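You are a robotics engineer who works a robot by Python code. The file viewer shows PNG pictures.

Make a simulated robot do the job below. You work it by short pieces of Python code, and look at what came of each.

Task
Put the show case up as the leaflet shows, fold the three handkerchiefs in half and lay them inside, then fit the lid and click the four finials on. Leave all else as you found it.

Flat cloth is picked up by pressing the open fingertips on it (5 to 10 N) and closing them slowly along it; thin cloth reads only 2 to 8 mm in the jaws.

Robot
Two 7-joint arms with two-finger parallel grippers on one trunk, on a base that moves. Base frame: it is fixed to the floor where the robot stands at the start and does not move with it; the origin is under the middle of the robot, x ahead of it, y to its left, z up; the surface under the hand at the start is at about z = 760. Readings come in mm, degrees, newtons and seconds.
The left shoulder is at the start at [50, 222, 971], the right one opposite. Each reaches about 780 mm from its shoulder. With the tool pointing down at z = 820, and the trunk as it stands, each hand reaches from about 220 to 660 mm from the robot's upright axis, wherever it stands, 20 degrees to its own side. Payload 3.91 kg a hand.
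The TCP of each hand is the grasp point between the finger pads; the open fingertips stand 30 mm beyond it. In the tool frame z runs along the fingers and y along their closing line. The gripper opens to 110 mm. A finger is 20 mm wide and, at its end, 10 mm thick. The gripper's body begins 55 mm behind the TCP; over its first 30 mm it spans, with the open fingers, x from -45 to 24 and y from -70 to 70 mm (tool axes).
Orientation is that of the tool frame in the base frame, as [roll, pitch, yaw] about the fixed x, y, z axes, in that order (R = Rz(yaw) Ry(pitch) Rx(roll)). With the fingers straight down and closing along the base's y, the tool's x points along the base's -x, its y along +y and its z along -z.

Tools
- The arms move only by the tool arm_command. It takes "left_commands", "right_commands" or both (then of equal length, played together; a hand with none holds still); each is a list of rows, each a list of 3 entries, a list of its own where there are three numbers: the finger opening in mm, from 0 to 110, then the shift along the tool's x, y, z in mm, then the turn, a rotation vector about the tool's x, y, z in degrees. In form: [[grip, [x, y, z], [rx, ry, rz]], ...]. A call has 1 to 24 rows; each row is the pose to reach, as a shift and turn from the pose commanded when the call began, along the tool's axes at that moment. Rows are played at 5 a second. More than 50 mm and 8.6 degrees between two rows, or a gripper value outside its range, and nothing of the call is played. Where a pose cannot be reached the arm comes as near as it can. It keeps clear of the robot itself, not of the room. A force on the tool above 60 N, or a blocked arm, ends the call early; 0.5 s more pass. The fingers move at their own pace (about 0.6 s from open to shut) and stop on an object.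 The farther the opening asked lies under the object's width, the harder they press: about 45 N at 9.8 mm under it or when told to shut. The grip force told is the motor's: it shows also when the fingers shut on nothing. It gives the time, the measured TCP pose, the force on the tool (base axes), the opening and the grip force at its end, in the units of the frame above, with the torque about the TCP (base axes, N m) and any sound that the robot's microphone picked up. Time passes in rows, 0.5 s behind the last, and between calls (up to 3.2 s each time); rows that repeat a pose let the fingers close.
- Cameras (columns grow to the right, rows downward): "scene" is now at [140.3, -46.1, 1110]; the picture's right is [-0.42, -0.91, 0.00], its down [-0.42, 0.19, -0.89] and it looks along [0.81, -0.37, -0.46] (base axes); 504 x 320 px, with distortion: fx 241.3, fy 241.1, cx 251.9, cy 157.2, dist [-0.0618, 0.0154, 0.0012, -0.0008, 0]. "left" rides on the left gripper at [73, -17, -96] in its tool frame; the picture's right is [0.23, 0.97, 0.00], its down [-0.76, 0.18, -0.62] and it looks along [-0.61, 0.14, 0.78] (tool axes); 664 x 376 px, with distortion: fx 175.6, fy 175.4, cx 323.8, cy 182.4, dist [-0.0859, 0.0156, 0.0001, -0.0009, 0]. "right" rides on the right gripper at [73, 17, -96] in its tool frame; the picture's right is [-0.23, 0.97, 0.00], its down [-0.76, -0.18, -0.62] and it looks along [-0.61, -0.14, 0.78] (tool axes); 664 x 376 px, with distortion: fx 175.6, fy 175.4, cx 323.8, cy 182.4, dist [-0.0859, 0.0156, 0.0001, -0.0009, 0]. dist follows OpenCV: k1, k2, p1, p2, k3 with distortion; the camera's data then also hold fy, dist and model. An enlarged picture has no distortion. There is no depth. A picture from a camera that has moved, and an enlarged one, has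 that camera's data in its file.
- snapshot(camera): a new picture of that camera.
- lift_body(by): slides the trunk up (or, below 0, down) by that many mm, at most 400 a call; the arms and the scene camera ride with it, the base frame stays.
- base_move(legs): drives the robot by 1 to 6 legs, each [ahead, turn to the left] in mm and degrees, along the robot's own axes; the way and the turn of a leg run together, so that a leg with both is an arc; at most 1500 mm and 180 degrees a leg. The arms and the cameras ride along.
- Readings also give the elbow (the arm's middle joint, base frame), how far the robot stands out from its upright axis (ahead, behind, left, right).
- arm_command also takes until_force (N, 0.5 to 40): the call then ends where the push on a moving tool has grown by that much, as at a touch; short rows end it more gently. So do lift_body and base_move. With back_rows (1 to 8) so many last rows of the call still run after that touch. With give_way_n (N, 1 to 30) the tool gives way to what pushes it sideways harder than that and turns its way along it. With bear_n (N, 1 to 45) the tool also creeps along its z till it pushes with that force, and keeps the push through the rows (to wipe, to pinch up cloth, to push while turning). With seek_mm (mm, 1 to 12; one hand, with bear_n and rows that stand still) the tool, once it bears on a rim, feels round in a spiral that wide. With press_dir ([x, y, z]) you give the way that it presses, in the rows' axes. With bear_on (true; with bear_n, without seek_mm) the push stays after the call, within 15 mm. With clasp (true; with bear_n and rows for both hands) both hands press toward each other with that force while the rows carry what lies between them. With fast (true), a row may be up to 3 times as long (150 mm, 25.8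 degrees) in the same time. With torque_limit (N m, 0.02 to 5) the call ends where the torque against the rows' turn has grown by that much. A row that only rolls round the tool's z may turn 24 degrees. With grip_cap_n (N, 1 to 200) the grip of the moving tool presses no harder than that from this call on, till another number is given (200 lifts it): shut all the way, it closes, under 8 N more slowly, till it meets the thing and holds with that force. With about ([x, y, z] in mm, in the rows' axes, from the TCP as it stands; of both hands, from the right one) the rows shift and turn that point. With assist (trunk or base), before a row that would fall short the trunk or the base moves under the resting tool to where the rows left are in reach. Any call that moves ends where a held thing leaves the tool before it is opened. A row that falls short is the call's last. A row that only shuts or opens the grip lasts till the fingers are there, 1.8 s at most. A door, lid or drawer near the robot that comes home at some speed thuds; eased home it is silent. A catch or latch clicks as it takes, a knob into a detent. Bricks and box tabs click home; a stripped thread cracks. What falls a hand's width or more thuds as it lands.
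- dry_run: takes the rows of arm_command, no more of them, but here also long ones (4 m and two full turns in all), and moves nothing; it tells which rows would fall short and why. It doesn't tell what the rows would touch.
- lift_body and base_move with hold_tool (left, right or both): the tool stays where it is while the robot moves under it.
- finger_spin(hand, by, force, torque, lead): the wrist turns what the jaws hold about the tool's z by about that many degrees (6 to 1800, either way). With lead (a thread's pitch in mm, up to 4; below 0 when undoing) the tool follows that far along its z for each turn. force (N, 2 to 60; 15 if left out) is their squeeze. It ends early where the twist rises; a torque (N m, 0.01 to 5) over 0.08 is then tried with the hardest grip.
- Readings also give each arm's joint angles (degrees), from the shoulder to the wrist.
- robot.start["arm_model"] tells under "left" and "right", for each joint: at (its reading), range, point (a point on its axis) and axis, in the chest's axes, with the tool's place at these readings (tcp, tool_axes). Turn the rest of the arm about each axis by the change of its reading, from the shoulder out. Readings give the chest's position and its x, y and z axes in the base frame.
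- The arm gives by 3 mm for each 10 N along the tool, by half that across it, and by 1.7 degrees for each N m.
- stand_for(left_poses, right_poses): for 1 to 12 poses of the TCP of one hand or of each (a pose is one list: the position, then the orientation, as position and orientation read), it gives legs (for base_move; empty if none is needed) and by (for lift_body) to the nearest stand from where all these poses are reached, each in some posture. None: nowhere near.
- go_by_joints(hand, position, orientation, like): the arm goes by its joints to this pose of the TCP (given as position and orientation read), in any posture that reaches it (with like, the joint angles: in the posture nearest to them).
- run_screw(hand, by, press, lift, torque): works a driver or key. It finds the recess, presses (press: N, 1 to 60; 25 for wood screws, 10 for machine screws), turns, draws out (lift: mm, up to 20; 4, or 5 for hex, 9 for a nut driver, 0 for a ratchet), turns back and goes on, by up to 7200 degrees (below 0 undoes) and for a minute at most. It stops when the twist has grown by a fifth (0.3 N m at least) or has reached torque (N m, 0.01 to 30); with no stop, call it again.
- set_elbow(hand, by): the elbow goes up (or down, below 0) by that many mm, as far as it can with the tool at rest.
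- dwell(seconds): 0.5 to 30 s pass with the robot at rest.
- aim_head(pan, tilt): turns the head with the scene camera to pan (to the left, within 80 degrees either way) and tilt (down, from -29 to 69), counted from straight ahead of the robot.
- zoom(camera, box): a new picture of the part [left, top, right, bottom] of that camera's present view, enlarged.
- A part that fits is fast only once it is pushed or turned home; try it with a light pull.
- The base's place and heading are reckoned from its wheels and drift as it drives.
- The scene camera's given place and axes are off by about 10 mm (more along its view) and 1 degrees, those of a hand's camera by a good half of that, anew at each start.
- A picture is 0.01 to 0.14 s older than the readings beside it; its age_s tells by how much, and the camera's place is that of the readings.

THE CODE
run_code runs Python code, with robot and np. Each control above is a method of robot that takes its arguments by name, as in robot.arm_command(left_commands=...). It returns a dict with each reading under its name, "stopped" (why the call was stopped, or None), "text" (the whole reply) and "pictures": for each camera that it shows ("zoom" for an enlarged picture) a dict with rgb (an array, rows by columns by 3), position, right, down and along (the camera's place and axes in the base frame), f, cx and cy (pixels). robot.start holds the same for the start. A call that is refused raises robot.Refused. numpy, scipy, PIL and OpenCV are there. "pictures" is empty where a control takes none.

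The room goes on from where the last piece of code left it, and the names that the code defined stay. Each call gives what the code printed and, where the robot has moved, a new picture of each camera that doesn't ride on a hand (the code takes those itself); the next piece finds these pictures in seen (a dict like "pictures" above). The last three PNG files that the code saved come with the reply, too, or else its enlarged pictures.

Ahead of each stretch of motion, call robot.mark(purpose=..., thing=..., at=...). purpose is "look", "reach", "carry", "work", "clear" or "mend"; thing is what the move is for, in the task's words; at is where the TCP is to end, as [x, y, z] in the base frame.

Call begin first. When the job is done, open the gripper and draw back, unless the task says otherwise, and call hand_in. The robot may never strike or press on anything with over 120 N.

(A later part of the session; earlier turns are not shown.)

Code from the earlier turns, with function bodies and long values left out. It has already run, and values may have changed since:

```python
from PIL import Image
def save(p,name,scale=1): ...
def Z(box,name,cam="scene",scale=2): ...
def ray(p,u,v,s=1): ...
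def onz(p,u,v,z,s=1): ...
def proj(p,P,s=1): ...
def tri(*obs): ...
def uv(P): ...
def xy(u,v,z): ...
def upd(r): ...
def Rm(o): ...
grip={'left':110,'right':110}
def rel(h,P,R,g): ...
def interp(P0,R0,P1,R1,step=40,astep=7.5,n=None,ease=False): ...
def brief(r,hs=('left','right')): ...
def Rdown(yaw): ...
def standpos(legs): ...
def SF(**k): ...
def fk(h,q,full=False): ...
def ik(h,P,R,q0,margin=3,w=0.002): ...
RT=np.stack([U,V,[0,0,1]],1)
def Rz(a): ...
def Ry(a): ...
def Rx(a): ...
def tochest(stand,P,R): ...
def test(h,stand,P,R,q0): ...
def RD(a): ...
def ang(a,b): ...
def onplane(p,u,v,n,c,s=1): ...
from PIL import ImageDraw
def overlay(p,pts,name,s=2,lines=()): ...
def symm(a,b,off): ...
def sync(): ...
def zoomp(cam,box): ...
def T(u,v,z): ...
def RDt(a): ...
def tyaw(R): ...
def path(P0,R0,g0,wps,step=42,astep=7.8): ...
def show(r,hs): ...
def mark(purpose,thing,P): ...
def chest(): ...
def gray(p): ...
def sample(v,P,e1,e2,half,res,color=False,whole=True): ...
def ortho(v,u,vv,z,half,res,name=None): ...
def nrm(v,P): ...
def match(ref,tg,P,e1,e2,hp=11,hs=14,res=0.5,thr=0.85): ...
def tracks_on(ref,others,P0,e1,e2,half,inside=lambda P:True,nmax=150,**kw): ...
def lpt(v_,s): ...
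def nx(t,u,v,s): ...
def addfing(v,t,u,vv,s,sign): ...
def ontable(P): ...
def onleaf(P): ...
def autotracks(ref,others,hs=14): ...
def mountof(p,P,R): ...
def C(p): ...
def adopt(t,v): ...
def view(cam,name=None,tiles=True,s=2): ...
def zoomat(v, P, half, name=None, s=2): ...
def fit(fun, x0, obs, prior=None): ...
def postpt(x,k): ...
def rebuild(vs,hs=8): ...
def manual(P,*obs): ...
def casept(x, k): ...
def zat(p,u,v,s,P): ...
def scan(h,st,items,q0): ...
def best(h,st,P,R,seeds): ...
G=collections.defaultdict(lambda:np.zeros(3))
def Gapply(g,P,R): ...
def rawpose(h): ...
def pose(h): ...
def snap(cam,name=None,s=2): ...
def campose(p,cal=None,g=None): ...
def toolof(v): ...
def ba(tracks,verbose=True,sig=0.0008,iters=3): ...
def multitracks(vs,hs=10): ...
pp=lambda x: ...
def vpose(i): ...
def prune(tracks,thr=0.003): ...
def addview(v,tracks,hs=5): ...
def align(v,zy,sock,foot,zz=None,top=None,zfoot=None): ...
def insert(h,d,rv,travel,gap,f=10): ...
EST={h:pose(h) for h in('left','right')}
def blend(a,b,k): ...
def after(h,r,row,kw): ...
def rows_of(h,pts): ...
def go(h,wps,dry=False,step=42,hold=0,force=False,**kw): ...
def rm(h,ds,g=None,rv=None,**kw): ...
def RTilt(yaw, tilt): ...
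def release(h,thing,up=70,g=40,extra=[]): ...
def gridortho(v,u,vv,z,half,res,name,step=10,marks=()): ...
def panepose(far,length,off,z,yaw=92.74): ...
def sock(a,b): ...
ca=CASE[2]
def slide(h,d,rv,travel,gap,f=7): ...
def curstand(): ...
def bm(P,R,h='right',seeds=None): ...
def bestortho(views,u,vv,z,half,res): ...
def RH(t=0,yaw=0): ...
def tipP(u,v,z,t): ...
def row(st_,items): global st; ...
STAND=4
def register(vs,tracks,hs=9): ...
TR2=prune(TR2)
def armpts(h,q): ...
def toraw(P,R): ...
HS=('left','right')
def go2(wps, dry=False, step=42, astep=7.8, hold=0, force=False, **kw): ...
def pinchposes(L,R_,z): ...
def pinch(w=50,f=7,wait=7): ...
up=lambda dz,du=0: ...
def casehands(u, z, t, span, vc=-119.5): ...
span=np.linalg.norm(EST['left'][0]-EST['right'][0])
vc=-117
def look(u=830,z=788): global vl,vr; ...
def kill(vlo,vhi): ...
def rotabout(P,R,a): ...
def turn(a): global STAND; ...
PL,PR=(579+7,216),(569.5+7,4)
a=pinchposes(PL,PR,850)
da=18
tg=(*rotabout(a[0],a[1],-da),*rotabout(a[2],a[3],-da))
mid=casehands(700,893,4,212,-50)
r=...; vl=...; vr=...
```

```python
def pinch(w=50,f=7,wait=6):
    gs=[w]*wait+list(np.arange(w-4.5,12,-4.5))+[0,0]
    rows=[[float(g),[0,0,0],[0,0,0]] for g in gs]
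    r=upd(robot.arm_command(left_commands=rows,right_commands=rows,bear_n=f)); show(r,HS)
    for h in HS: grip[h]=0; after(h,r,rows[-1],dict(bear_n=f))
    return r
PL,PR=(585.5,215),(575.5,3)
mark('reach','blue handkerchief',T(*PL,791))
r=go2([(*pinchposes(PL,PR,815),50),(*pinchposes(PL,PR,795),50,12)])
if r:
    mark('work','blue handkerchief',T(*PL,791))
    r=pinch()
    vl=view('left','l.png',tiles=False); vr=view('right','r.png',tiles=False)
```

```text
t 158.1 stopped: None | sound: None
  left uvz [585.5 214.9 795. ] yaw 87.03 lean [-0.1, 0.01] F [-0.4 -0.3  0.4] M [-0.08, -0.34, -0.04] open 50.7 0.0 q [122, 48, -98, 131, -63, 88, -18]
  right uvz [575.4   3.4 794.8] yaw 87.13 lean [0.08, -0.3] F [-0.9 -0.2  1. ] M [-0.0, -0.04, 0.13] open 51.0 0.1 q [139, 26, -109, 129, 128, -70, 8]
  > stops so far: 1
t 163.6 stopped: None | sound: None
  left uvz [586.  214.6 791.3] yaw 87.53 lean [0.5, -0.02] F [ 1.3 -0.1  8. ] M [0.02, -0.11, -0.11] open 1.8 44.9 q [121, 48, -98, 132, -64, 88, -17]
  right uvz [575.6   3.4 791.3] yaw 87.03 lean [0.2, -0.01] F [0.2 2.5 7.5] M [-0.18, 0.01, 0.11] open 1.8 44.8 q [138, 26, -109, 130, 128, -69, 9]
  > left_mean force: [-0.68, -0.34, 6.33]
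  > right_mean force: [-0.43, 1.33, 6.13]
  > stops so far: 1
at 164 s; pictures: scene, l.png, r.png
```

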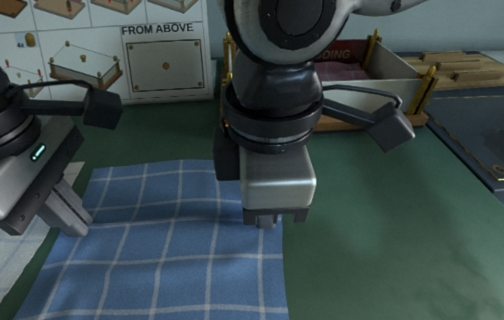

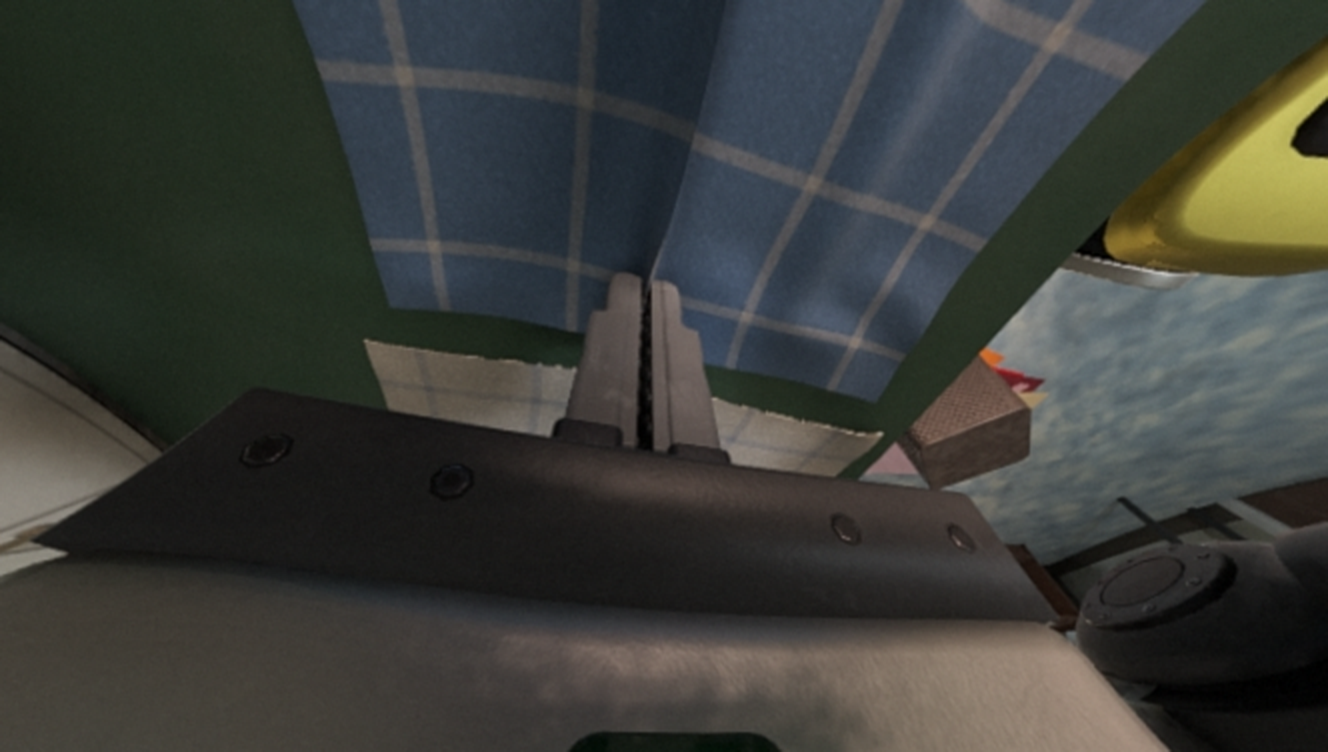

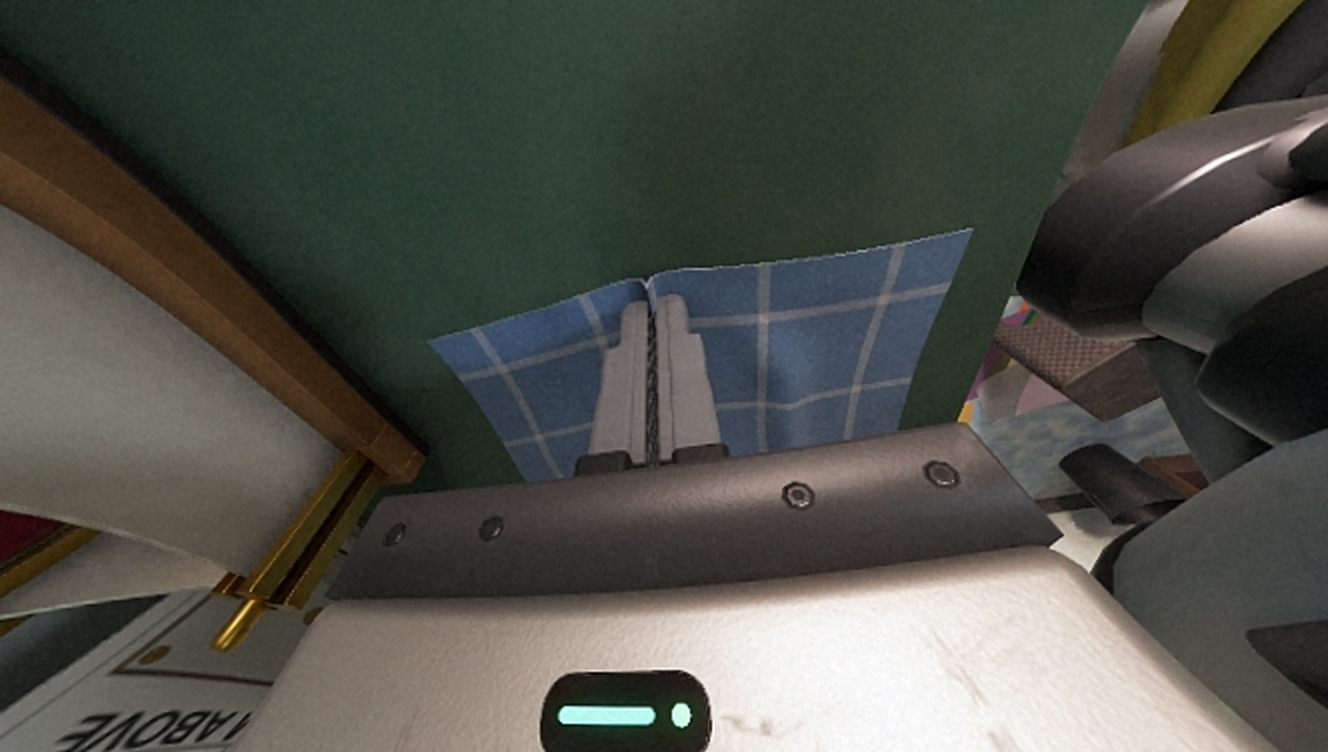

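```python
kill(-24,245)
(P1,R1),(P2,R2)=EST['left'],EST['right']; P1=np.r_[P1[:2],791.3]; P2=np.r_[P2[:2],791.3]
mark('work','blue handkerchief',P1+T(8,0,132))
r=go2([(*up(8),5),(*up(40),11),(*up(132,8),15)])
def hangview(name='a.png'):
    vs_=view('scene'); P1,P2=pose('left')[0],pose('right')[0]; e1=(P2-P1)/np.linalg.norm(P2-P1); e1[2]=0
    im=Image.fromarray(sample(vs_,(P1+P2)/2-[0,0,70],e1,np.array([0,0,-1.]),150,0.4,True,False)); d=ImageDraw.Draw(im); n=im.width//2
    for z in range(760,960,10): y=n+((P1[2]-70)-z)/0.4; d.line([0,y,10,y],fill=(255,255,0)); d.text((12,y-5),str(z),fill=(255,255,0))
    im.save(name); return vs_
if r and r['stopped'] is None:
    mark('carry','blue handkerchief',casehands(888,800,10,212,-119)[0])
    r=turn(-17)
    vs_=hangview(); vr=view('right',tiles=False); zoomat(vr,pose('right')[0]+T(0,-15,-70),65,'b.png'); register([vs_],TR2)
```

```text
t 166.7 stopped: None | sound: None
  left uvz [593.2 214.9 924.9] yaw 87.53 lean [0.1, -0.0] F [ 0.1 -0.7 -0.9] M [-0.15, -0.13, -0.21] open 1.8 44.9 q [133, 43, -89, 113, -48, 104, -23]
  right uvz [583.3   3.1 924.1] yaw 87.13 lean [0.09, -0.1] F [-1.9  0.5  0.8] M [-0.03, -0.09, 0.14] open 1.8 44.9 q [146, 28, -99, 112, 142, -90, -1]
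  > stops so far: 1
t 168.4 stopped: None | sound: None
  left uvz [633.  123.3 924.8] yaw 69.83 lean [0.06, -0.13] F [ 0.2 -0.8  0.1] M [-0.06, -0.16, 0.0] open 1.8 45.3 q [133, 43, -88, 113, -48, 104, -23]
  right uvz [561.  -76.2 924.6] yaw 69.93 lean [0.06, -0.13] F [-1.2  1.   2.1] M [-0.11, -0.14, 0.07] open 1.8 44.8 q [146, 28, -99, 112, 142, -90, -1]
  > stops so far: 1
[310.2  36.  -10.7 872.6]
register 28 G [0.3 0.5] 0.11 med res 0.07
at 169 s; pictures: scene, a.png, b.png
```

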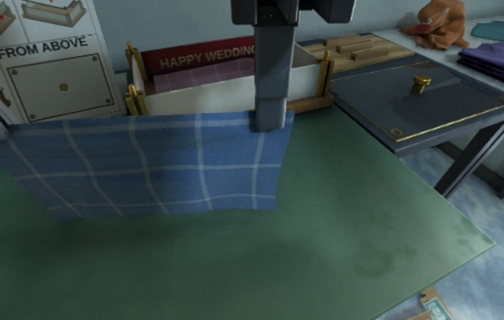

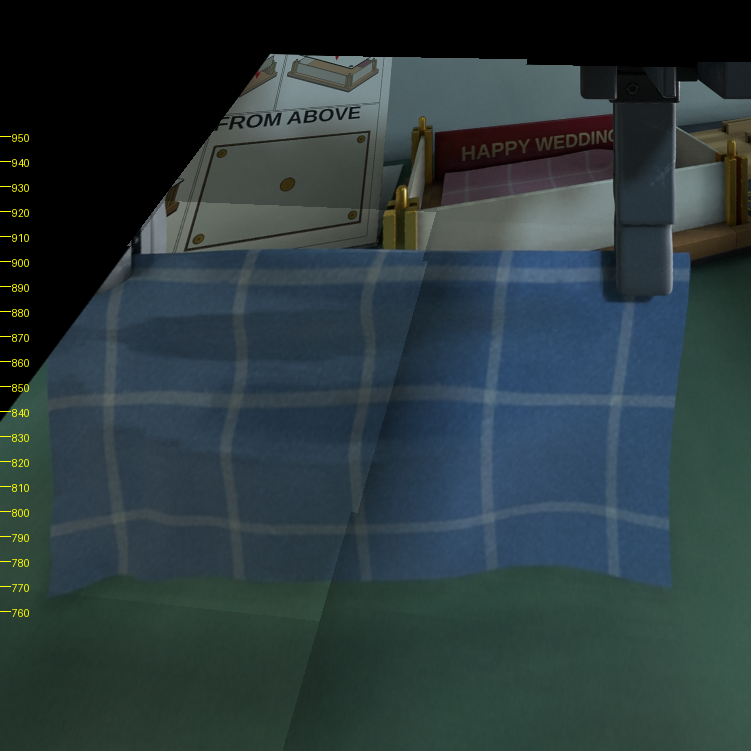

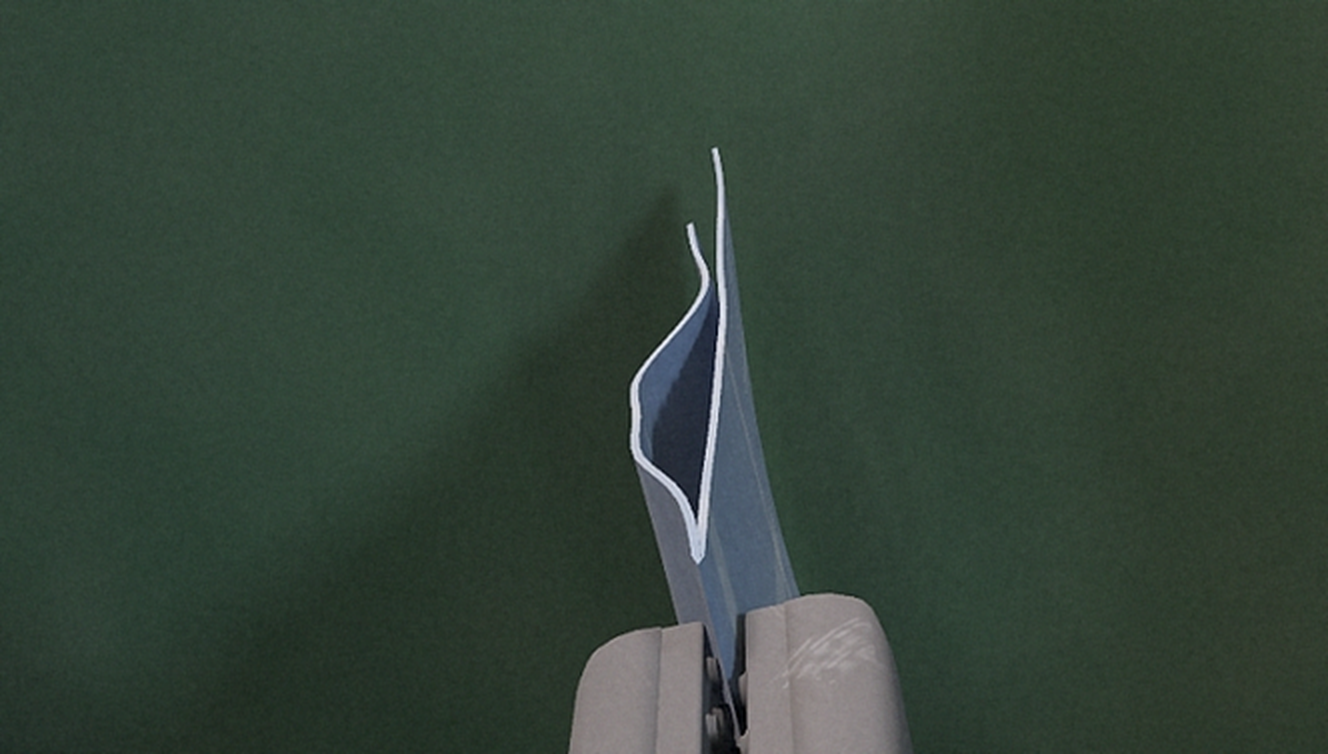

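```python
span=np.linalg.norm(EST['left'][0]-EST['right'][0]); print(span); vc=-119.5
r=go2([(*casehands(u,z,t,span,vc),0,s) for u,z,t,s in [(655,903,4,30),(780,890,8,24),(838,860,10,17),(866,836,10,14)]])
if r:
    vl=view('left','l.png',tiles=False); vr=view('right','r.png',tiles=False)
```

```text
212.1462938634565
t 173.2 stopped: None | sound: None
  left uvz [863.1 -15.6 865.3] yaw 88.81 lean [10.14, -0.41] F [-1.1 -0.4  0.5] M [-0.25, -0.25, -0.04] open 1.8 44.7 q [118, 8, -103, 58, -71, 92, -33]
  right uvz [ 859.  -228.3  864.7] yaw 88.61 lean [9.94, -0.44] F [-0.2  0.5 -0.6] M [-0.07, 0.14, 0.1] open 1.8 44.8 q [117, 20, -106, 54, 110, -90, -66]
  > stops so far: 1
at 173 s; pictures: scene, l.png, r.png
```

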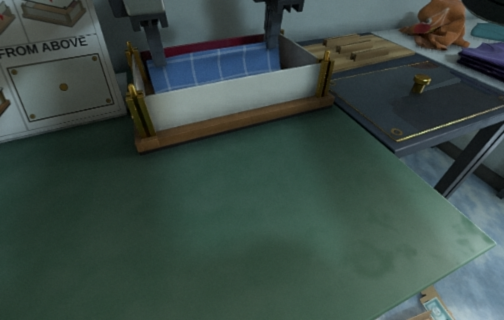

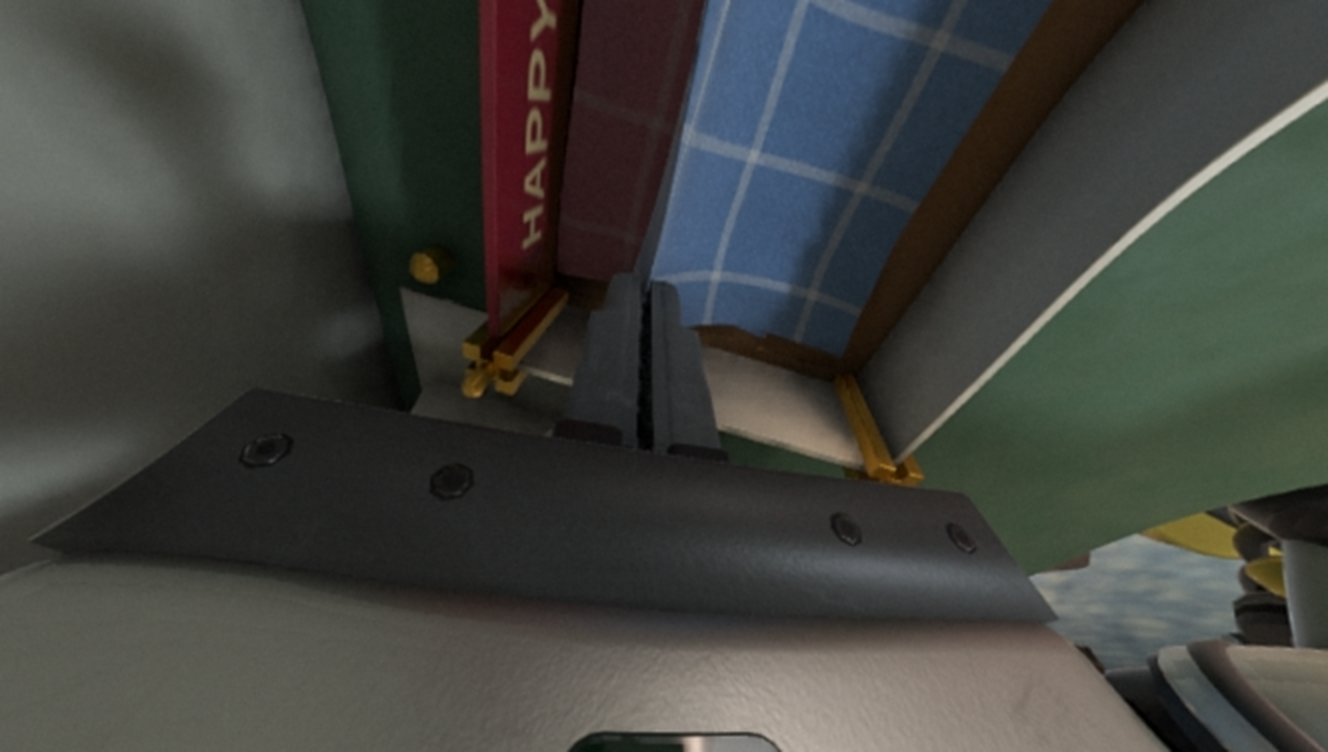

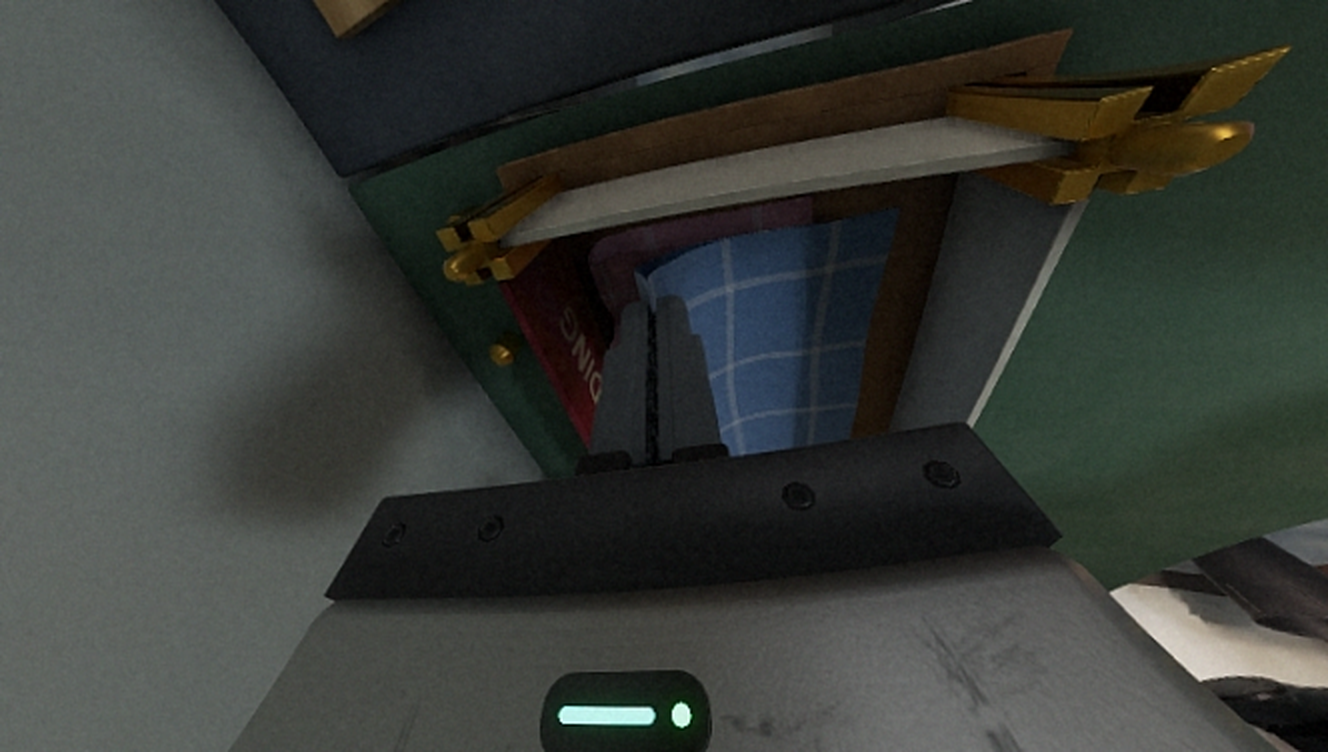

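```python
ue=uv(onz(C(vr),880,300,787,2))[0],uv(onz(C(vl),930,200,787,2))[0]; print(ue)
uend=float(np.clip(np.mean(ue)+120,876,892)); print(uend)
def laydown(uend,zend,thing):
    r=go2([(*casehands(u,z,t,span,vc),0,s) for u,z,t,s in [((866+uend)/2+3,zend+18,10,10),(uend,zend,10,9)]])
    mark('clear',thing,casehands(860,895,8,span,vc)[0])
    r=go2([(*casehands(uend,zend,10,span,vc),14),(*casehands(uend,zend+1,10,span,vc),14),(*casehands(uend,zend+2,10,span,vc),14),(*casehands(uend+1,zend+30,10,span,vc),14,8),(*casehands(850,895,8,span,vc),16,30)])
laydown(uend,801,'blue handkerchief')
look(z=791)
```

```text
(np.float64(764.2447830727126), np.float64(766.4844665323561))
885.3646248025343
t 174.8 stopped: None | sound: None
  left uvz [882.  -15.7 830. ] yaw 88.81 lean [10.14, -0.31] F [-1.1 -0.5  0.7] M [-0.05, -0.2, 0.0] open 1.8 44.9 q [113, 8, -105, 55, -73, 88, -35]
  right uvz [ 877.9 -227.3  831. ] yaw 89.21 lean [9.95, -0.33] F [-1.9 -0.1  1. ] M [0.17, -0.18, 0.22] open 1.8 44.9 q [112, 17, -106, 50, 108, -88, -68]
  > stops so far: 1
t 177.7 stopped: None | sound: None
  left uvz [848.2 -16.  925.1] yaw 88.91 lean [7.88, -0.05] F [-1.  -0.9  0.7] M [0.14, -0.32, -0.15] open 16.9 0.0 q [122, 4, -100, 48, -68, 101, -37]
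  right uvz [ 843.4 -228.   925.1] yaw 88.71 lean [8.27, 0.01] F [-2.1  0.1 -0.1] M [0.05, -0.32, 0.03] open 16.9 0.0 q [122, 16, -106, 46, 114, -99, -70]
  > stops so far: 1
at 178 s; pictures: scene, a.png, b.png
```

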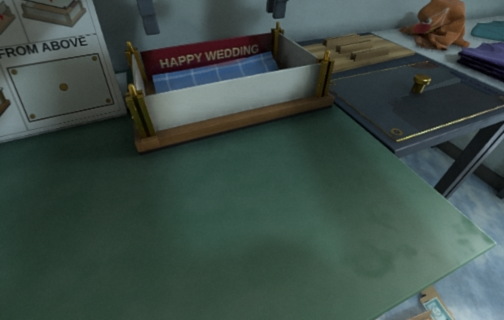

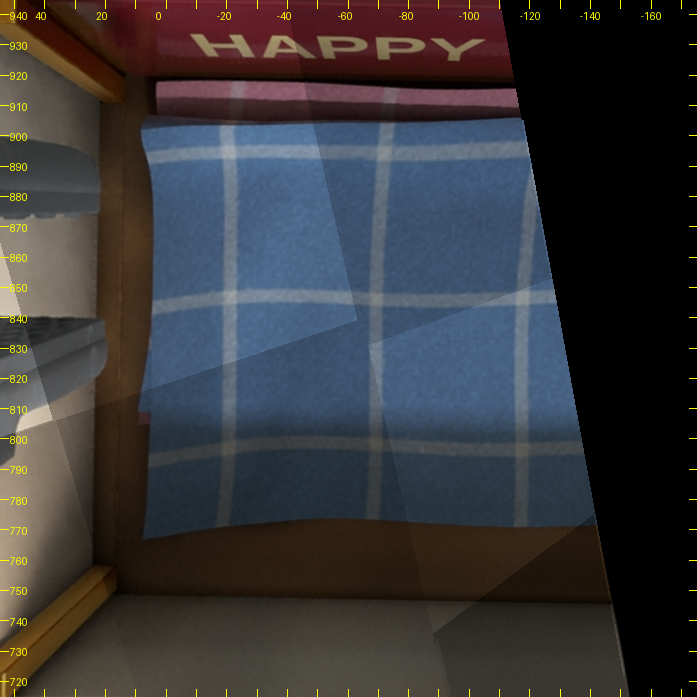

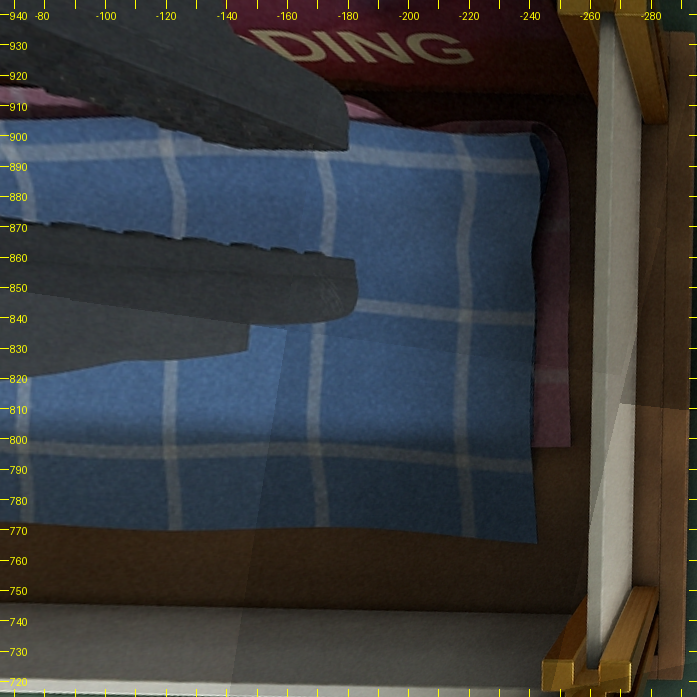

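```python
def bright(name,g=0.6):
    im=np.array(Image.open(name)).astype(float)/255; Image.fromarray((np.clip(im**g*1.1,0,1)*255).astype(np.uint8)).save(name)
zoomat(vl,T(830,5,791),85,'a.png'); bright('a.png'); zoomat(vr,T(825,-243,791),85,'b.png'); bright('b.png')
```

```text
at 178 s; pictures: a.png, b.png
```

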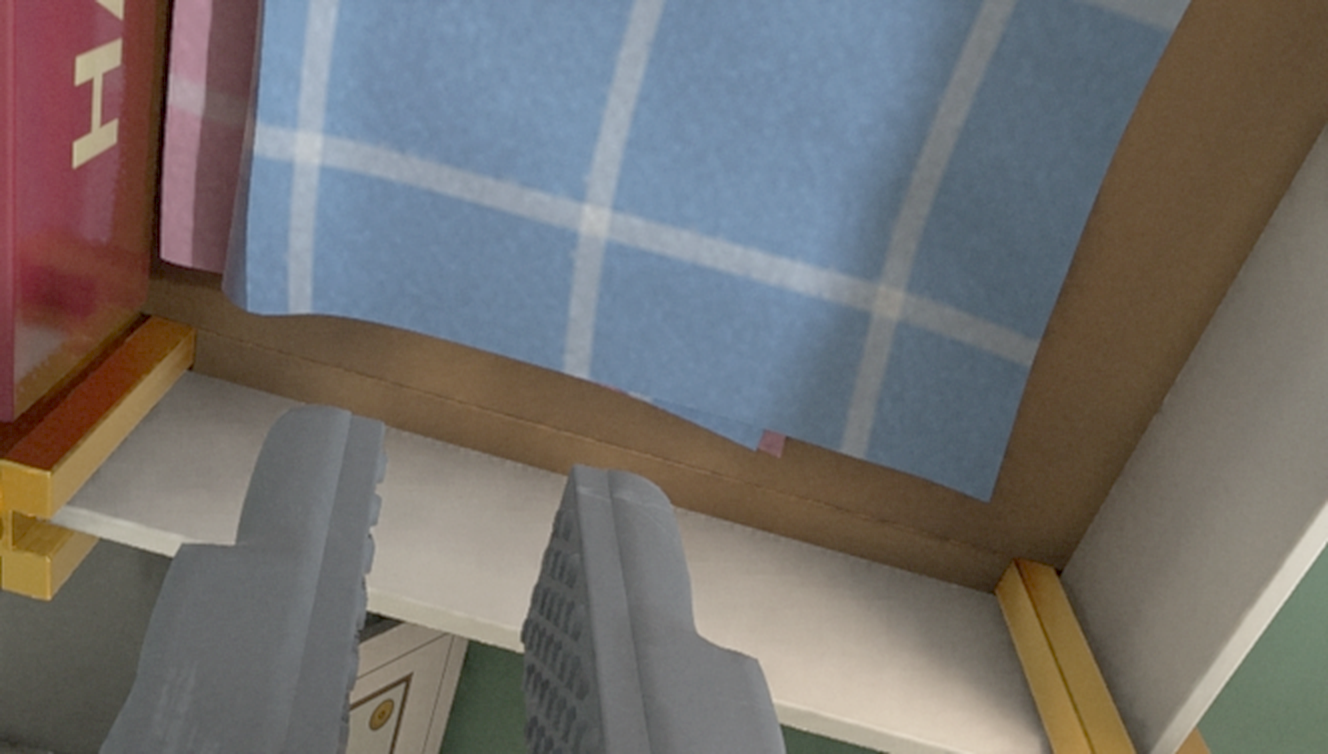

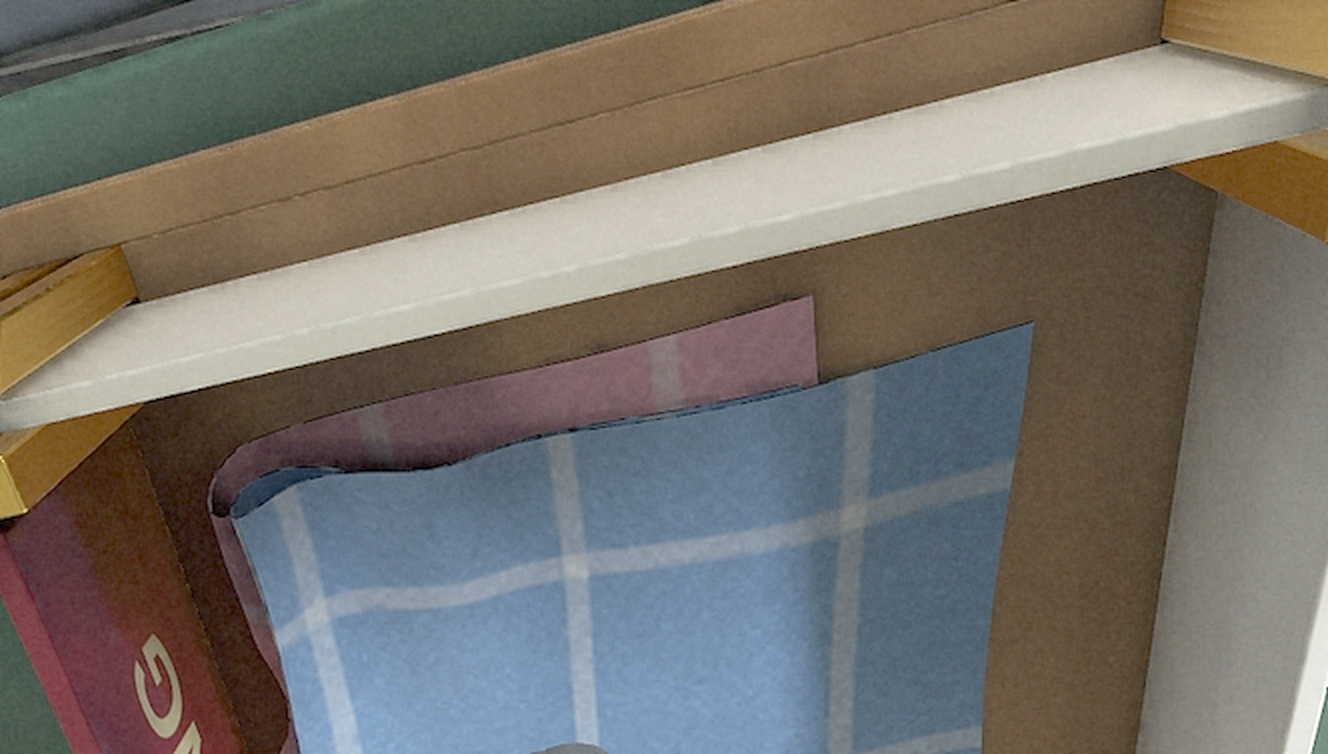

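```python
vs_=view('scene',tiles=False); zs=zoomat(vs_,T(895,-120,800),75,'a.png'); bright('a.png')
zl_=zoomat(vl,T(895,-50,800),80,'b.png'); bright('b.png'); zr_=zoomat(vr,T(895,-215,800),55,'c.png'); bright('c.png')
```

```text
at 178 s; pictures: a.png, b.png, c.png
```

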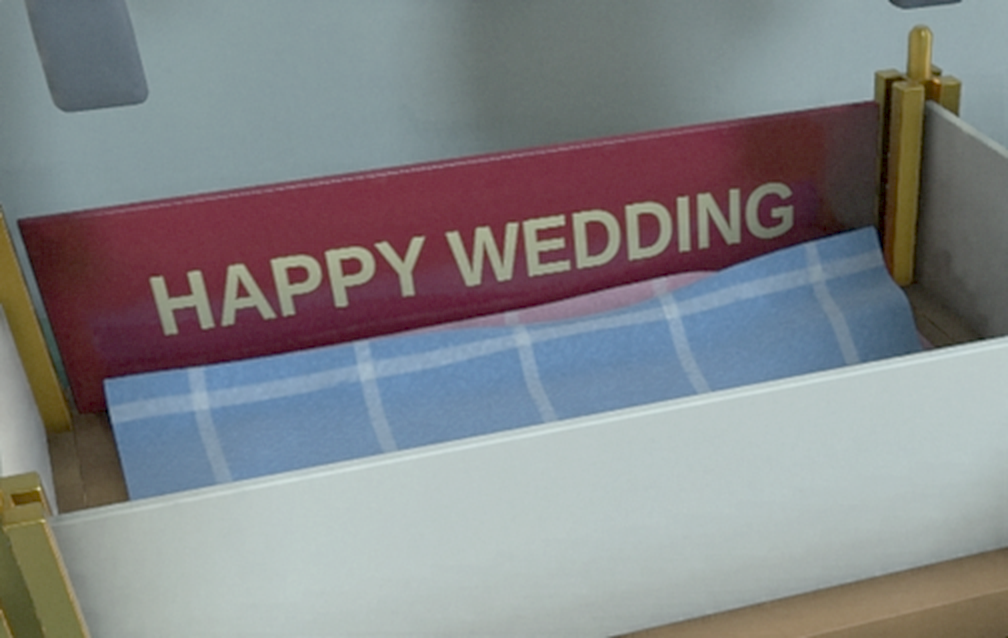

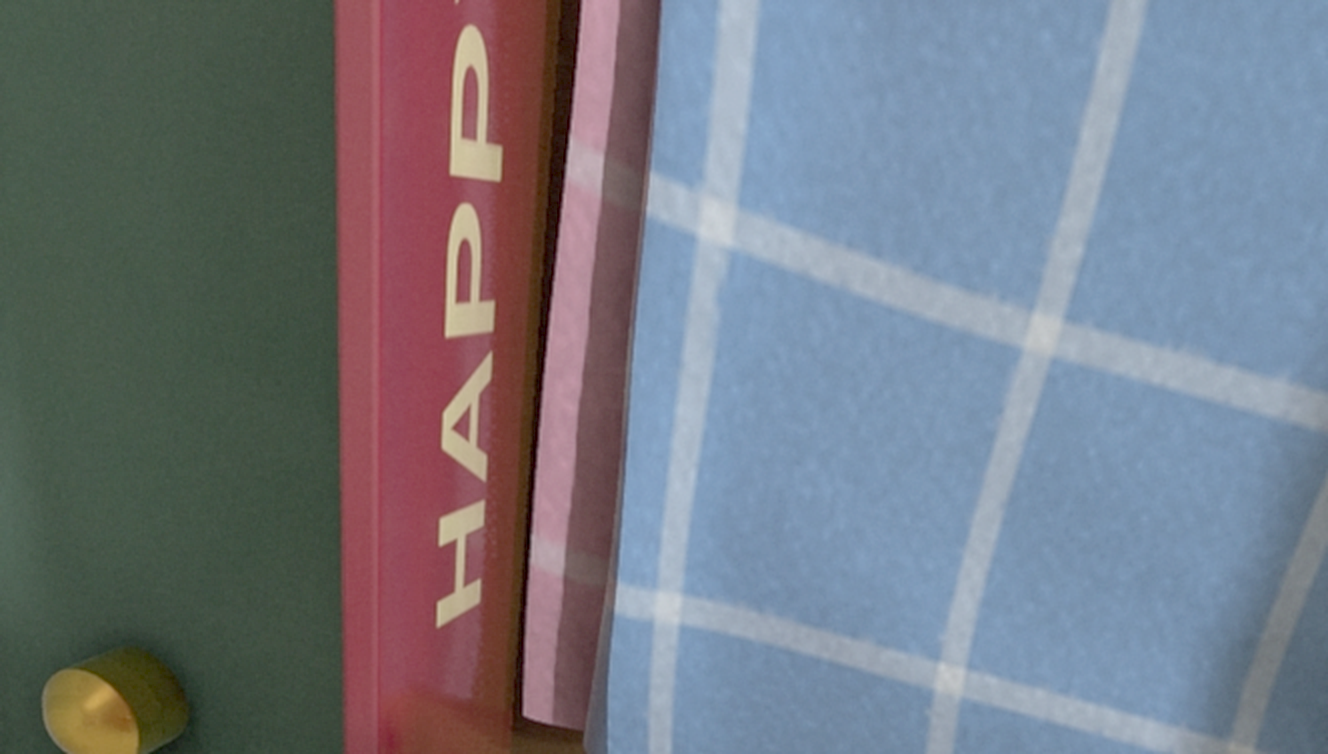

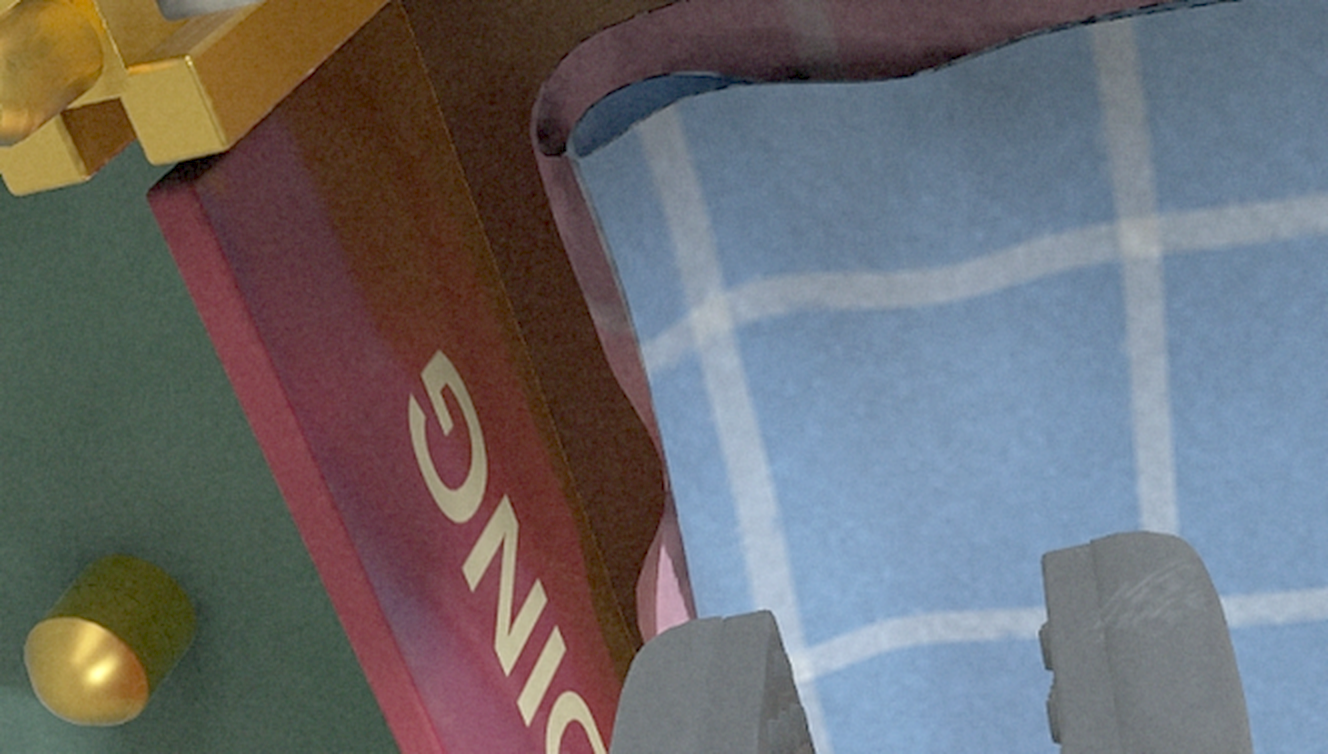

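```python
cs_,cl_,cr_=C(zs),C(zl_),C(zr_)
for n,a,b in [('apex -22',(cs_,197,368,2),(cl_,616,600,2)),('line -22',(cs_,200,402,2),(cl_,668,608,2)),('apex -72',(cs_,361,342,2),(cl_,648,195,2)),('line -72',(cs_,365,371,2),(cl_,715,222,2)),
   ('apex -219',(cs_,808,243,2),(cr_,645,355,2)),('line -219',(cs_,816,272,2),(cr_,712,316,2)),('line -172',(cs_,671,312,2),(cr_,795,668,2)),('corner R',(cs_,875,226,2),(cr_,575,157,2))]:
    X,e=tri(a,b); print(n,uv(X),e)
```

```text
apex -22 [900.1 -23.4 802.8] [0.8, 0.8]
line -22 [893.6 -21.8 795.2] [0.4, 0.4]
apex -72 [901.5 -73.4 801.2] [0.6, 0.6]
line -72 [893.5 -72.1 795.4] [0.3, 0.3]
apex -219 [ 893.  -223.1  810.8] [0.7, 0.7]
line -219 [ 886.8 -223.3  803.6] [0.6, 0.6]
line -172 [ 892.8 -173.8  796.5] [0.3, 0.3]
corner R [ 891.6 -246.2  813.7] [0.0, 0.0]
at 178 s; pictures: none, as the robot has not moved
```

```python
sp2=168; vc2=-108
mark('mend','blue handkerchief',casehands(896,790,10,sp2,vc2)[0])
r=go2([(*casehands(866,830,10,sp2,vc2),0,35),(*casehands(872,795,10,sp2,vc2),0,18)])
def both(ds,g=0,**kw):
    rows={h+'_commands':[[float(g),[float(x) for x in EST[h][1].T@RT@np.array(d,float)],[0,0,0]] for d in ds] for h in HS}
    r=upd(robot.arm_command(**rows,**kw)); show(r,HS)
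    for h in HS: after(h,r,rows[h+'_commands'][-1],kw)
    return r
if r:
    dn=RT.T@np.array([0,0,-1.]); pd=[float(x) for x in EST['left'][1].T@np.array([0,0,-1.])]
    r=both([(0,0,0)]*8+[(2,0,0),(4,0,0),(6,0,0),(8,0,0)],bear_n=3,press_dir=pd)
    look(z=789)
```

```text
t 179.2 stopped: None | sound: None
  left uvz [869.  -26.  824.7] yaw 88.91 lean [9.65, -0.38] F [-0.7 -0.8  1.6] M [-0.17, -0.12, -0.05] open 0.0 34.7 q [114, 7, -105, 58, -72, 88, -32]
  right uvz [ 864.8 -194.7  824.7] yaw 88.71 lean [9.95, -0.22] F [-0.6 -0.1  0.5] M [0.12, 0.0, 0.23] open 0.0 34.9 q [114, 17, -108, 58, 110, -85, -61]
  > stops so far: 1
t 182.0 stopped: None | sound: None
  left uvz [876.7 -26.2 821.3] yaw 88.91 lean [9.76, 0.11] F [-0.1 -0.4  1.5] M [-0.07, -0.05, -0.03] open 0.0 34.6 q [113, 6, -106, 55, -72, 88, -34]
  right uvz [ 873.4 -194.6  818.7] yaw 88.71 lean [9.95, -0.22] F [-1.1  0.7  2.2] M [-0.07, -0.01, 0.31] open 0.0 34.7 q [112, 16, -107, 55, 109, -85, -63]
  > stops so far: 1
at 182 s; pictures: scene, a.png, b.png
```

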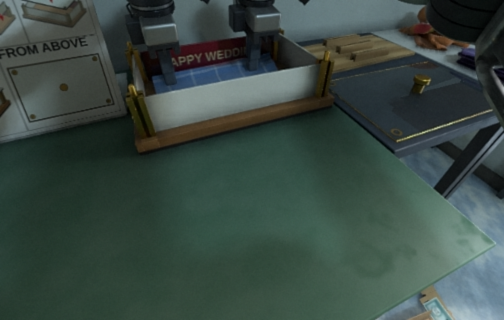

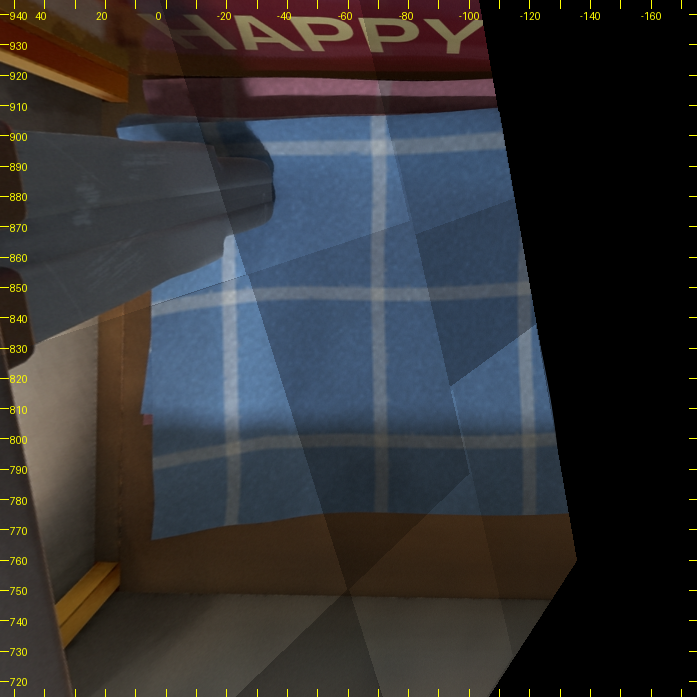

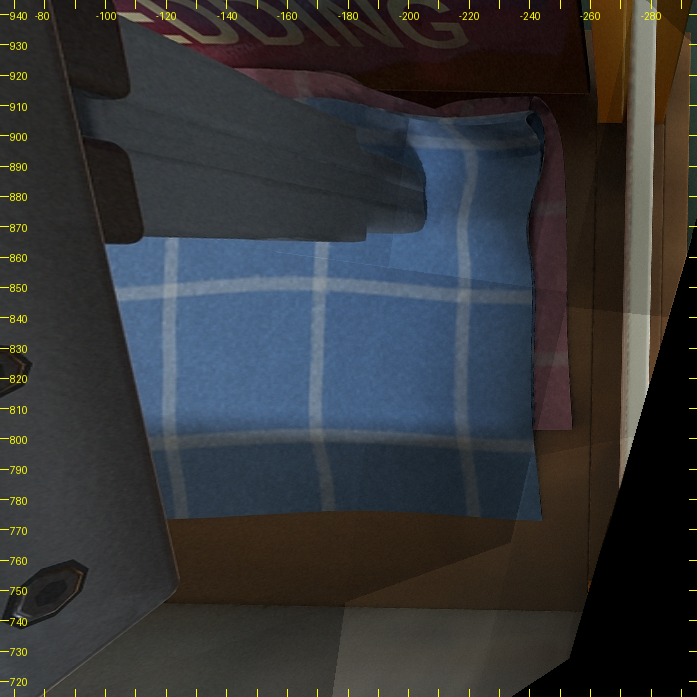

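```python
def tips(ul,zl,ur,zr):
    R=RH(10,ca); return T(ul,-26.2,zl)-R[:,2]*30,R,T(ur,-194.6,zr)-R[:,2]*30,R
for h in HS: print(h,uv(EST[h][0]),uv(EST[h][0]+EST[h][1][:,2]*30))
zc0=817.4-29.54
r=go2([(*tips(882,zc0,878.6,zc0),0,2),(*tips(882,zc0,878.6,zc0),0),(*tips(872,zc0,861.6,zc0),0,3.5),(*tips(872,zc0,861.6,zc0),0),(*tips(871,791.7,861,792.2),0,3)])
look(z=789)
```

```text
left [876.7 -26.2 820.5] [881.9 -26.4 791. ]
right [ 873.4 -194.6  817.6] [ 878.6 -194.7  788.1]
t 184.6 stopped: None | sound: None
  left uvz [865.2 -26.3 822.3] yaw 88.81 lean [9.76, 0.09] F [ 0.5 -1.   0.8] M [0.18, -0.12, -0.16] open 0.0 34.9 q [114, 7, -106, 59, -72, 87, -31]
  right uvz [ 855.3 -194.7  822.4] yaw 88.81 lean [9.95, -0.21] F [-0.6  0.3  1. ] M [-0.01, 0.11, 0.11] open 0.0 35.0 q [114, 19, -107, 62, 109, -85, -59]
  > stops so far: 1
at 185 s; pictures: scene, a.png, b.png
```

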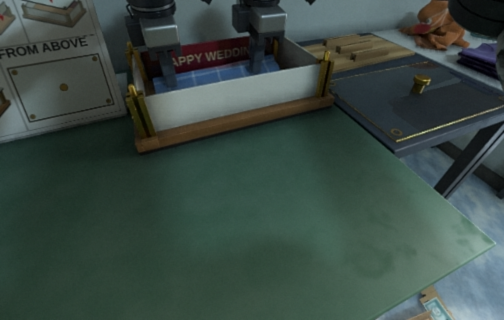

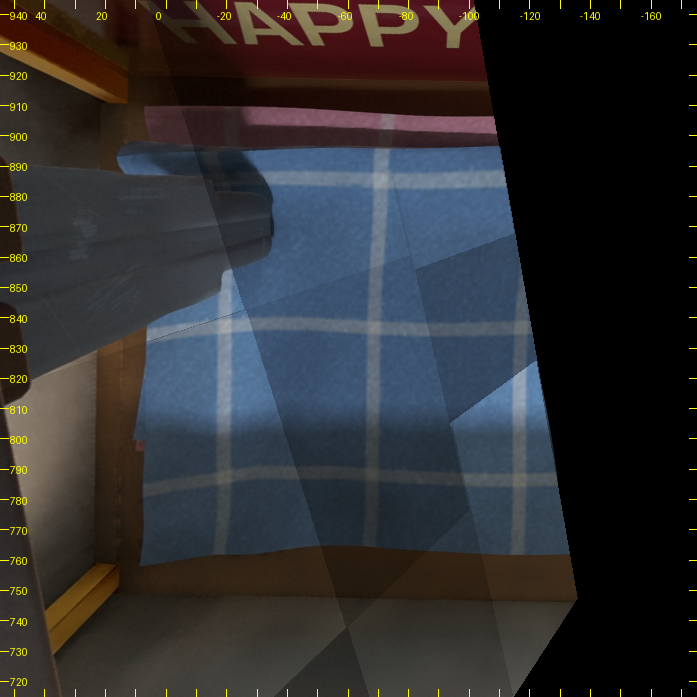

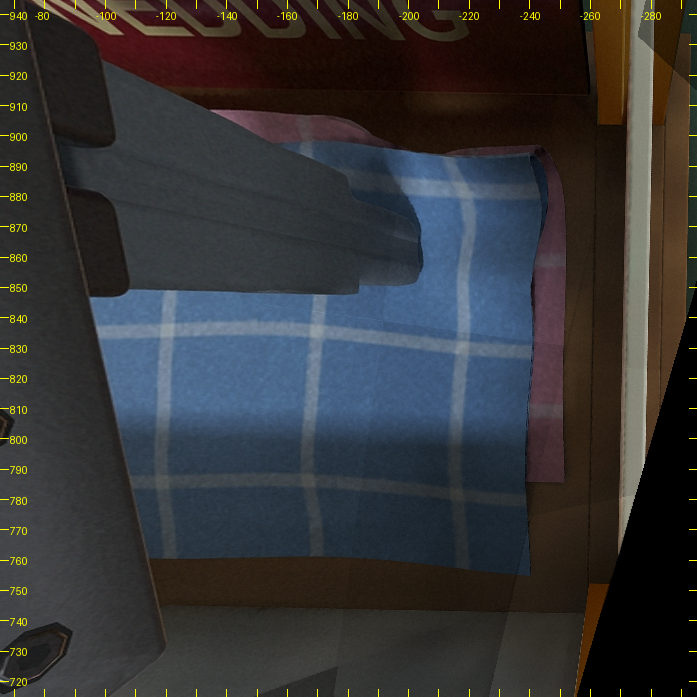

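```python
r=go2([(*tips(876,791.2,867,791.7),0,6),(*tips(898,791.2,892,791.7),0,4)])
look(z=789)
```

```text
t 186.8 stopped: None | sound: None
  left uvz [892.5 -26.4 821.2] yaw 88.91 lean [10.24, -0.2] F [-1.2 -0.3  0.9] M [-0.26, -0.29, 0.07] open 0.0 35.1 q [112, 4, -106, 49, -73, 88, -38]
  right uvz [ 886.5 -194.5  821.5] yaw 88.71 lean [9.95, -0.22] F [-0.3  0.1 -0.5] M [-0.07, 0.06, 0.2] open 0.0 34.7 q [111, 12, -106, 48, 108, -87, -66]
  > stops so far: 1
at 187 s; pictures: scene, a.png, b.png
```

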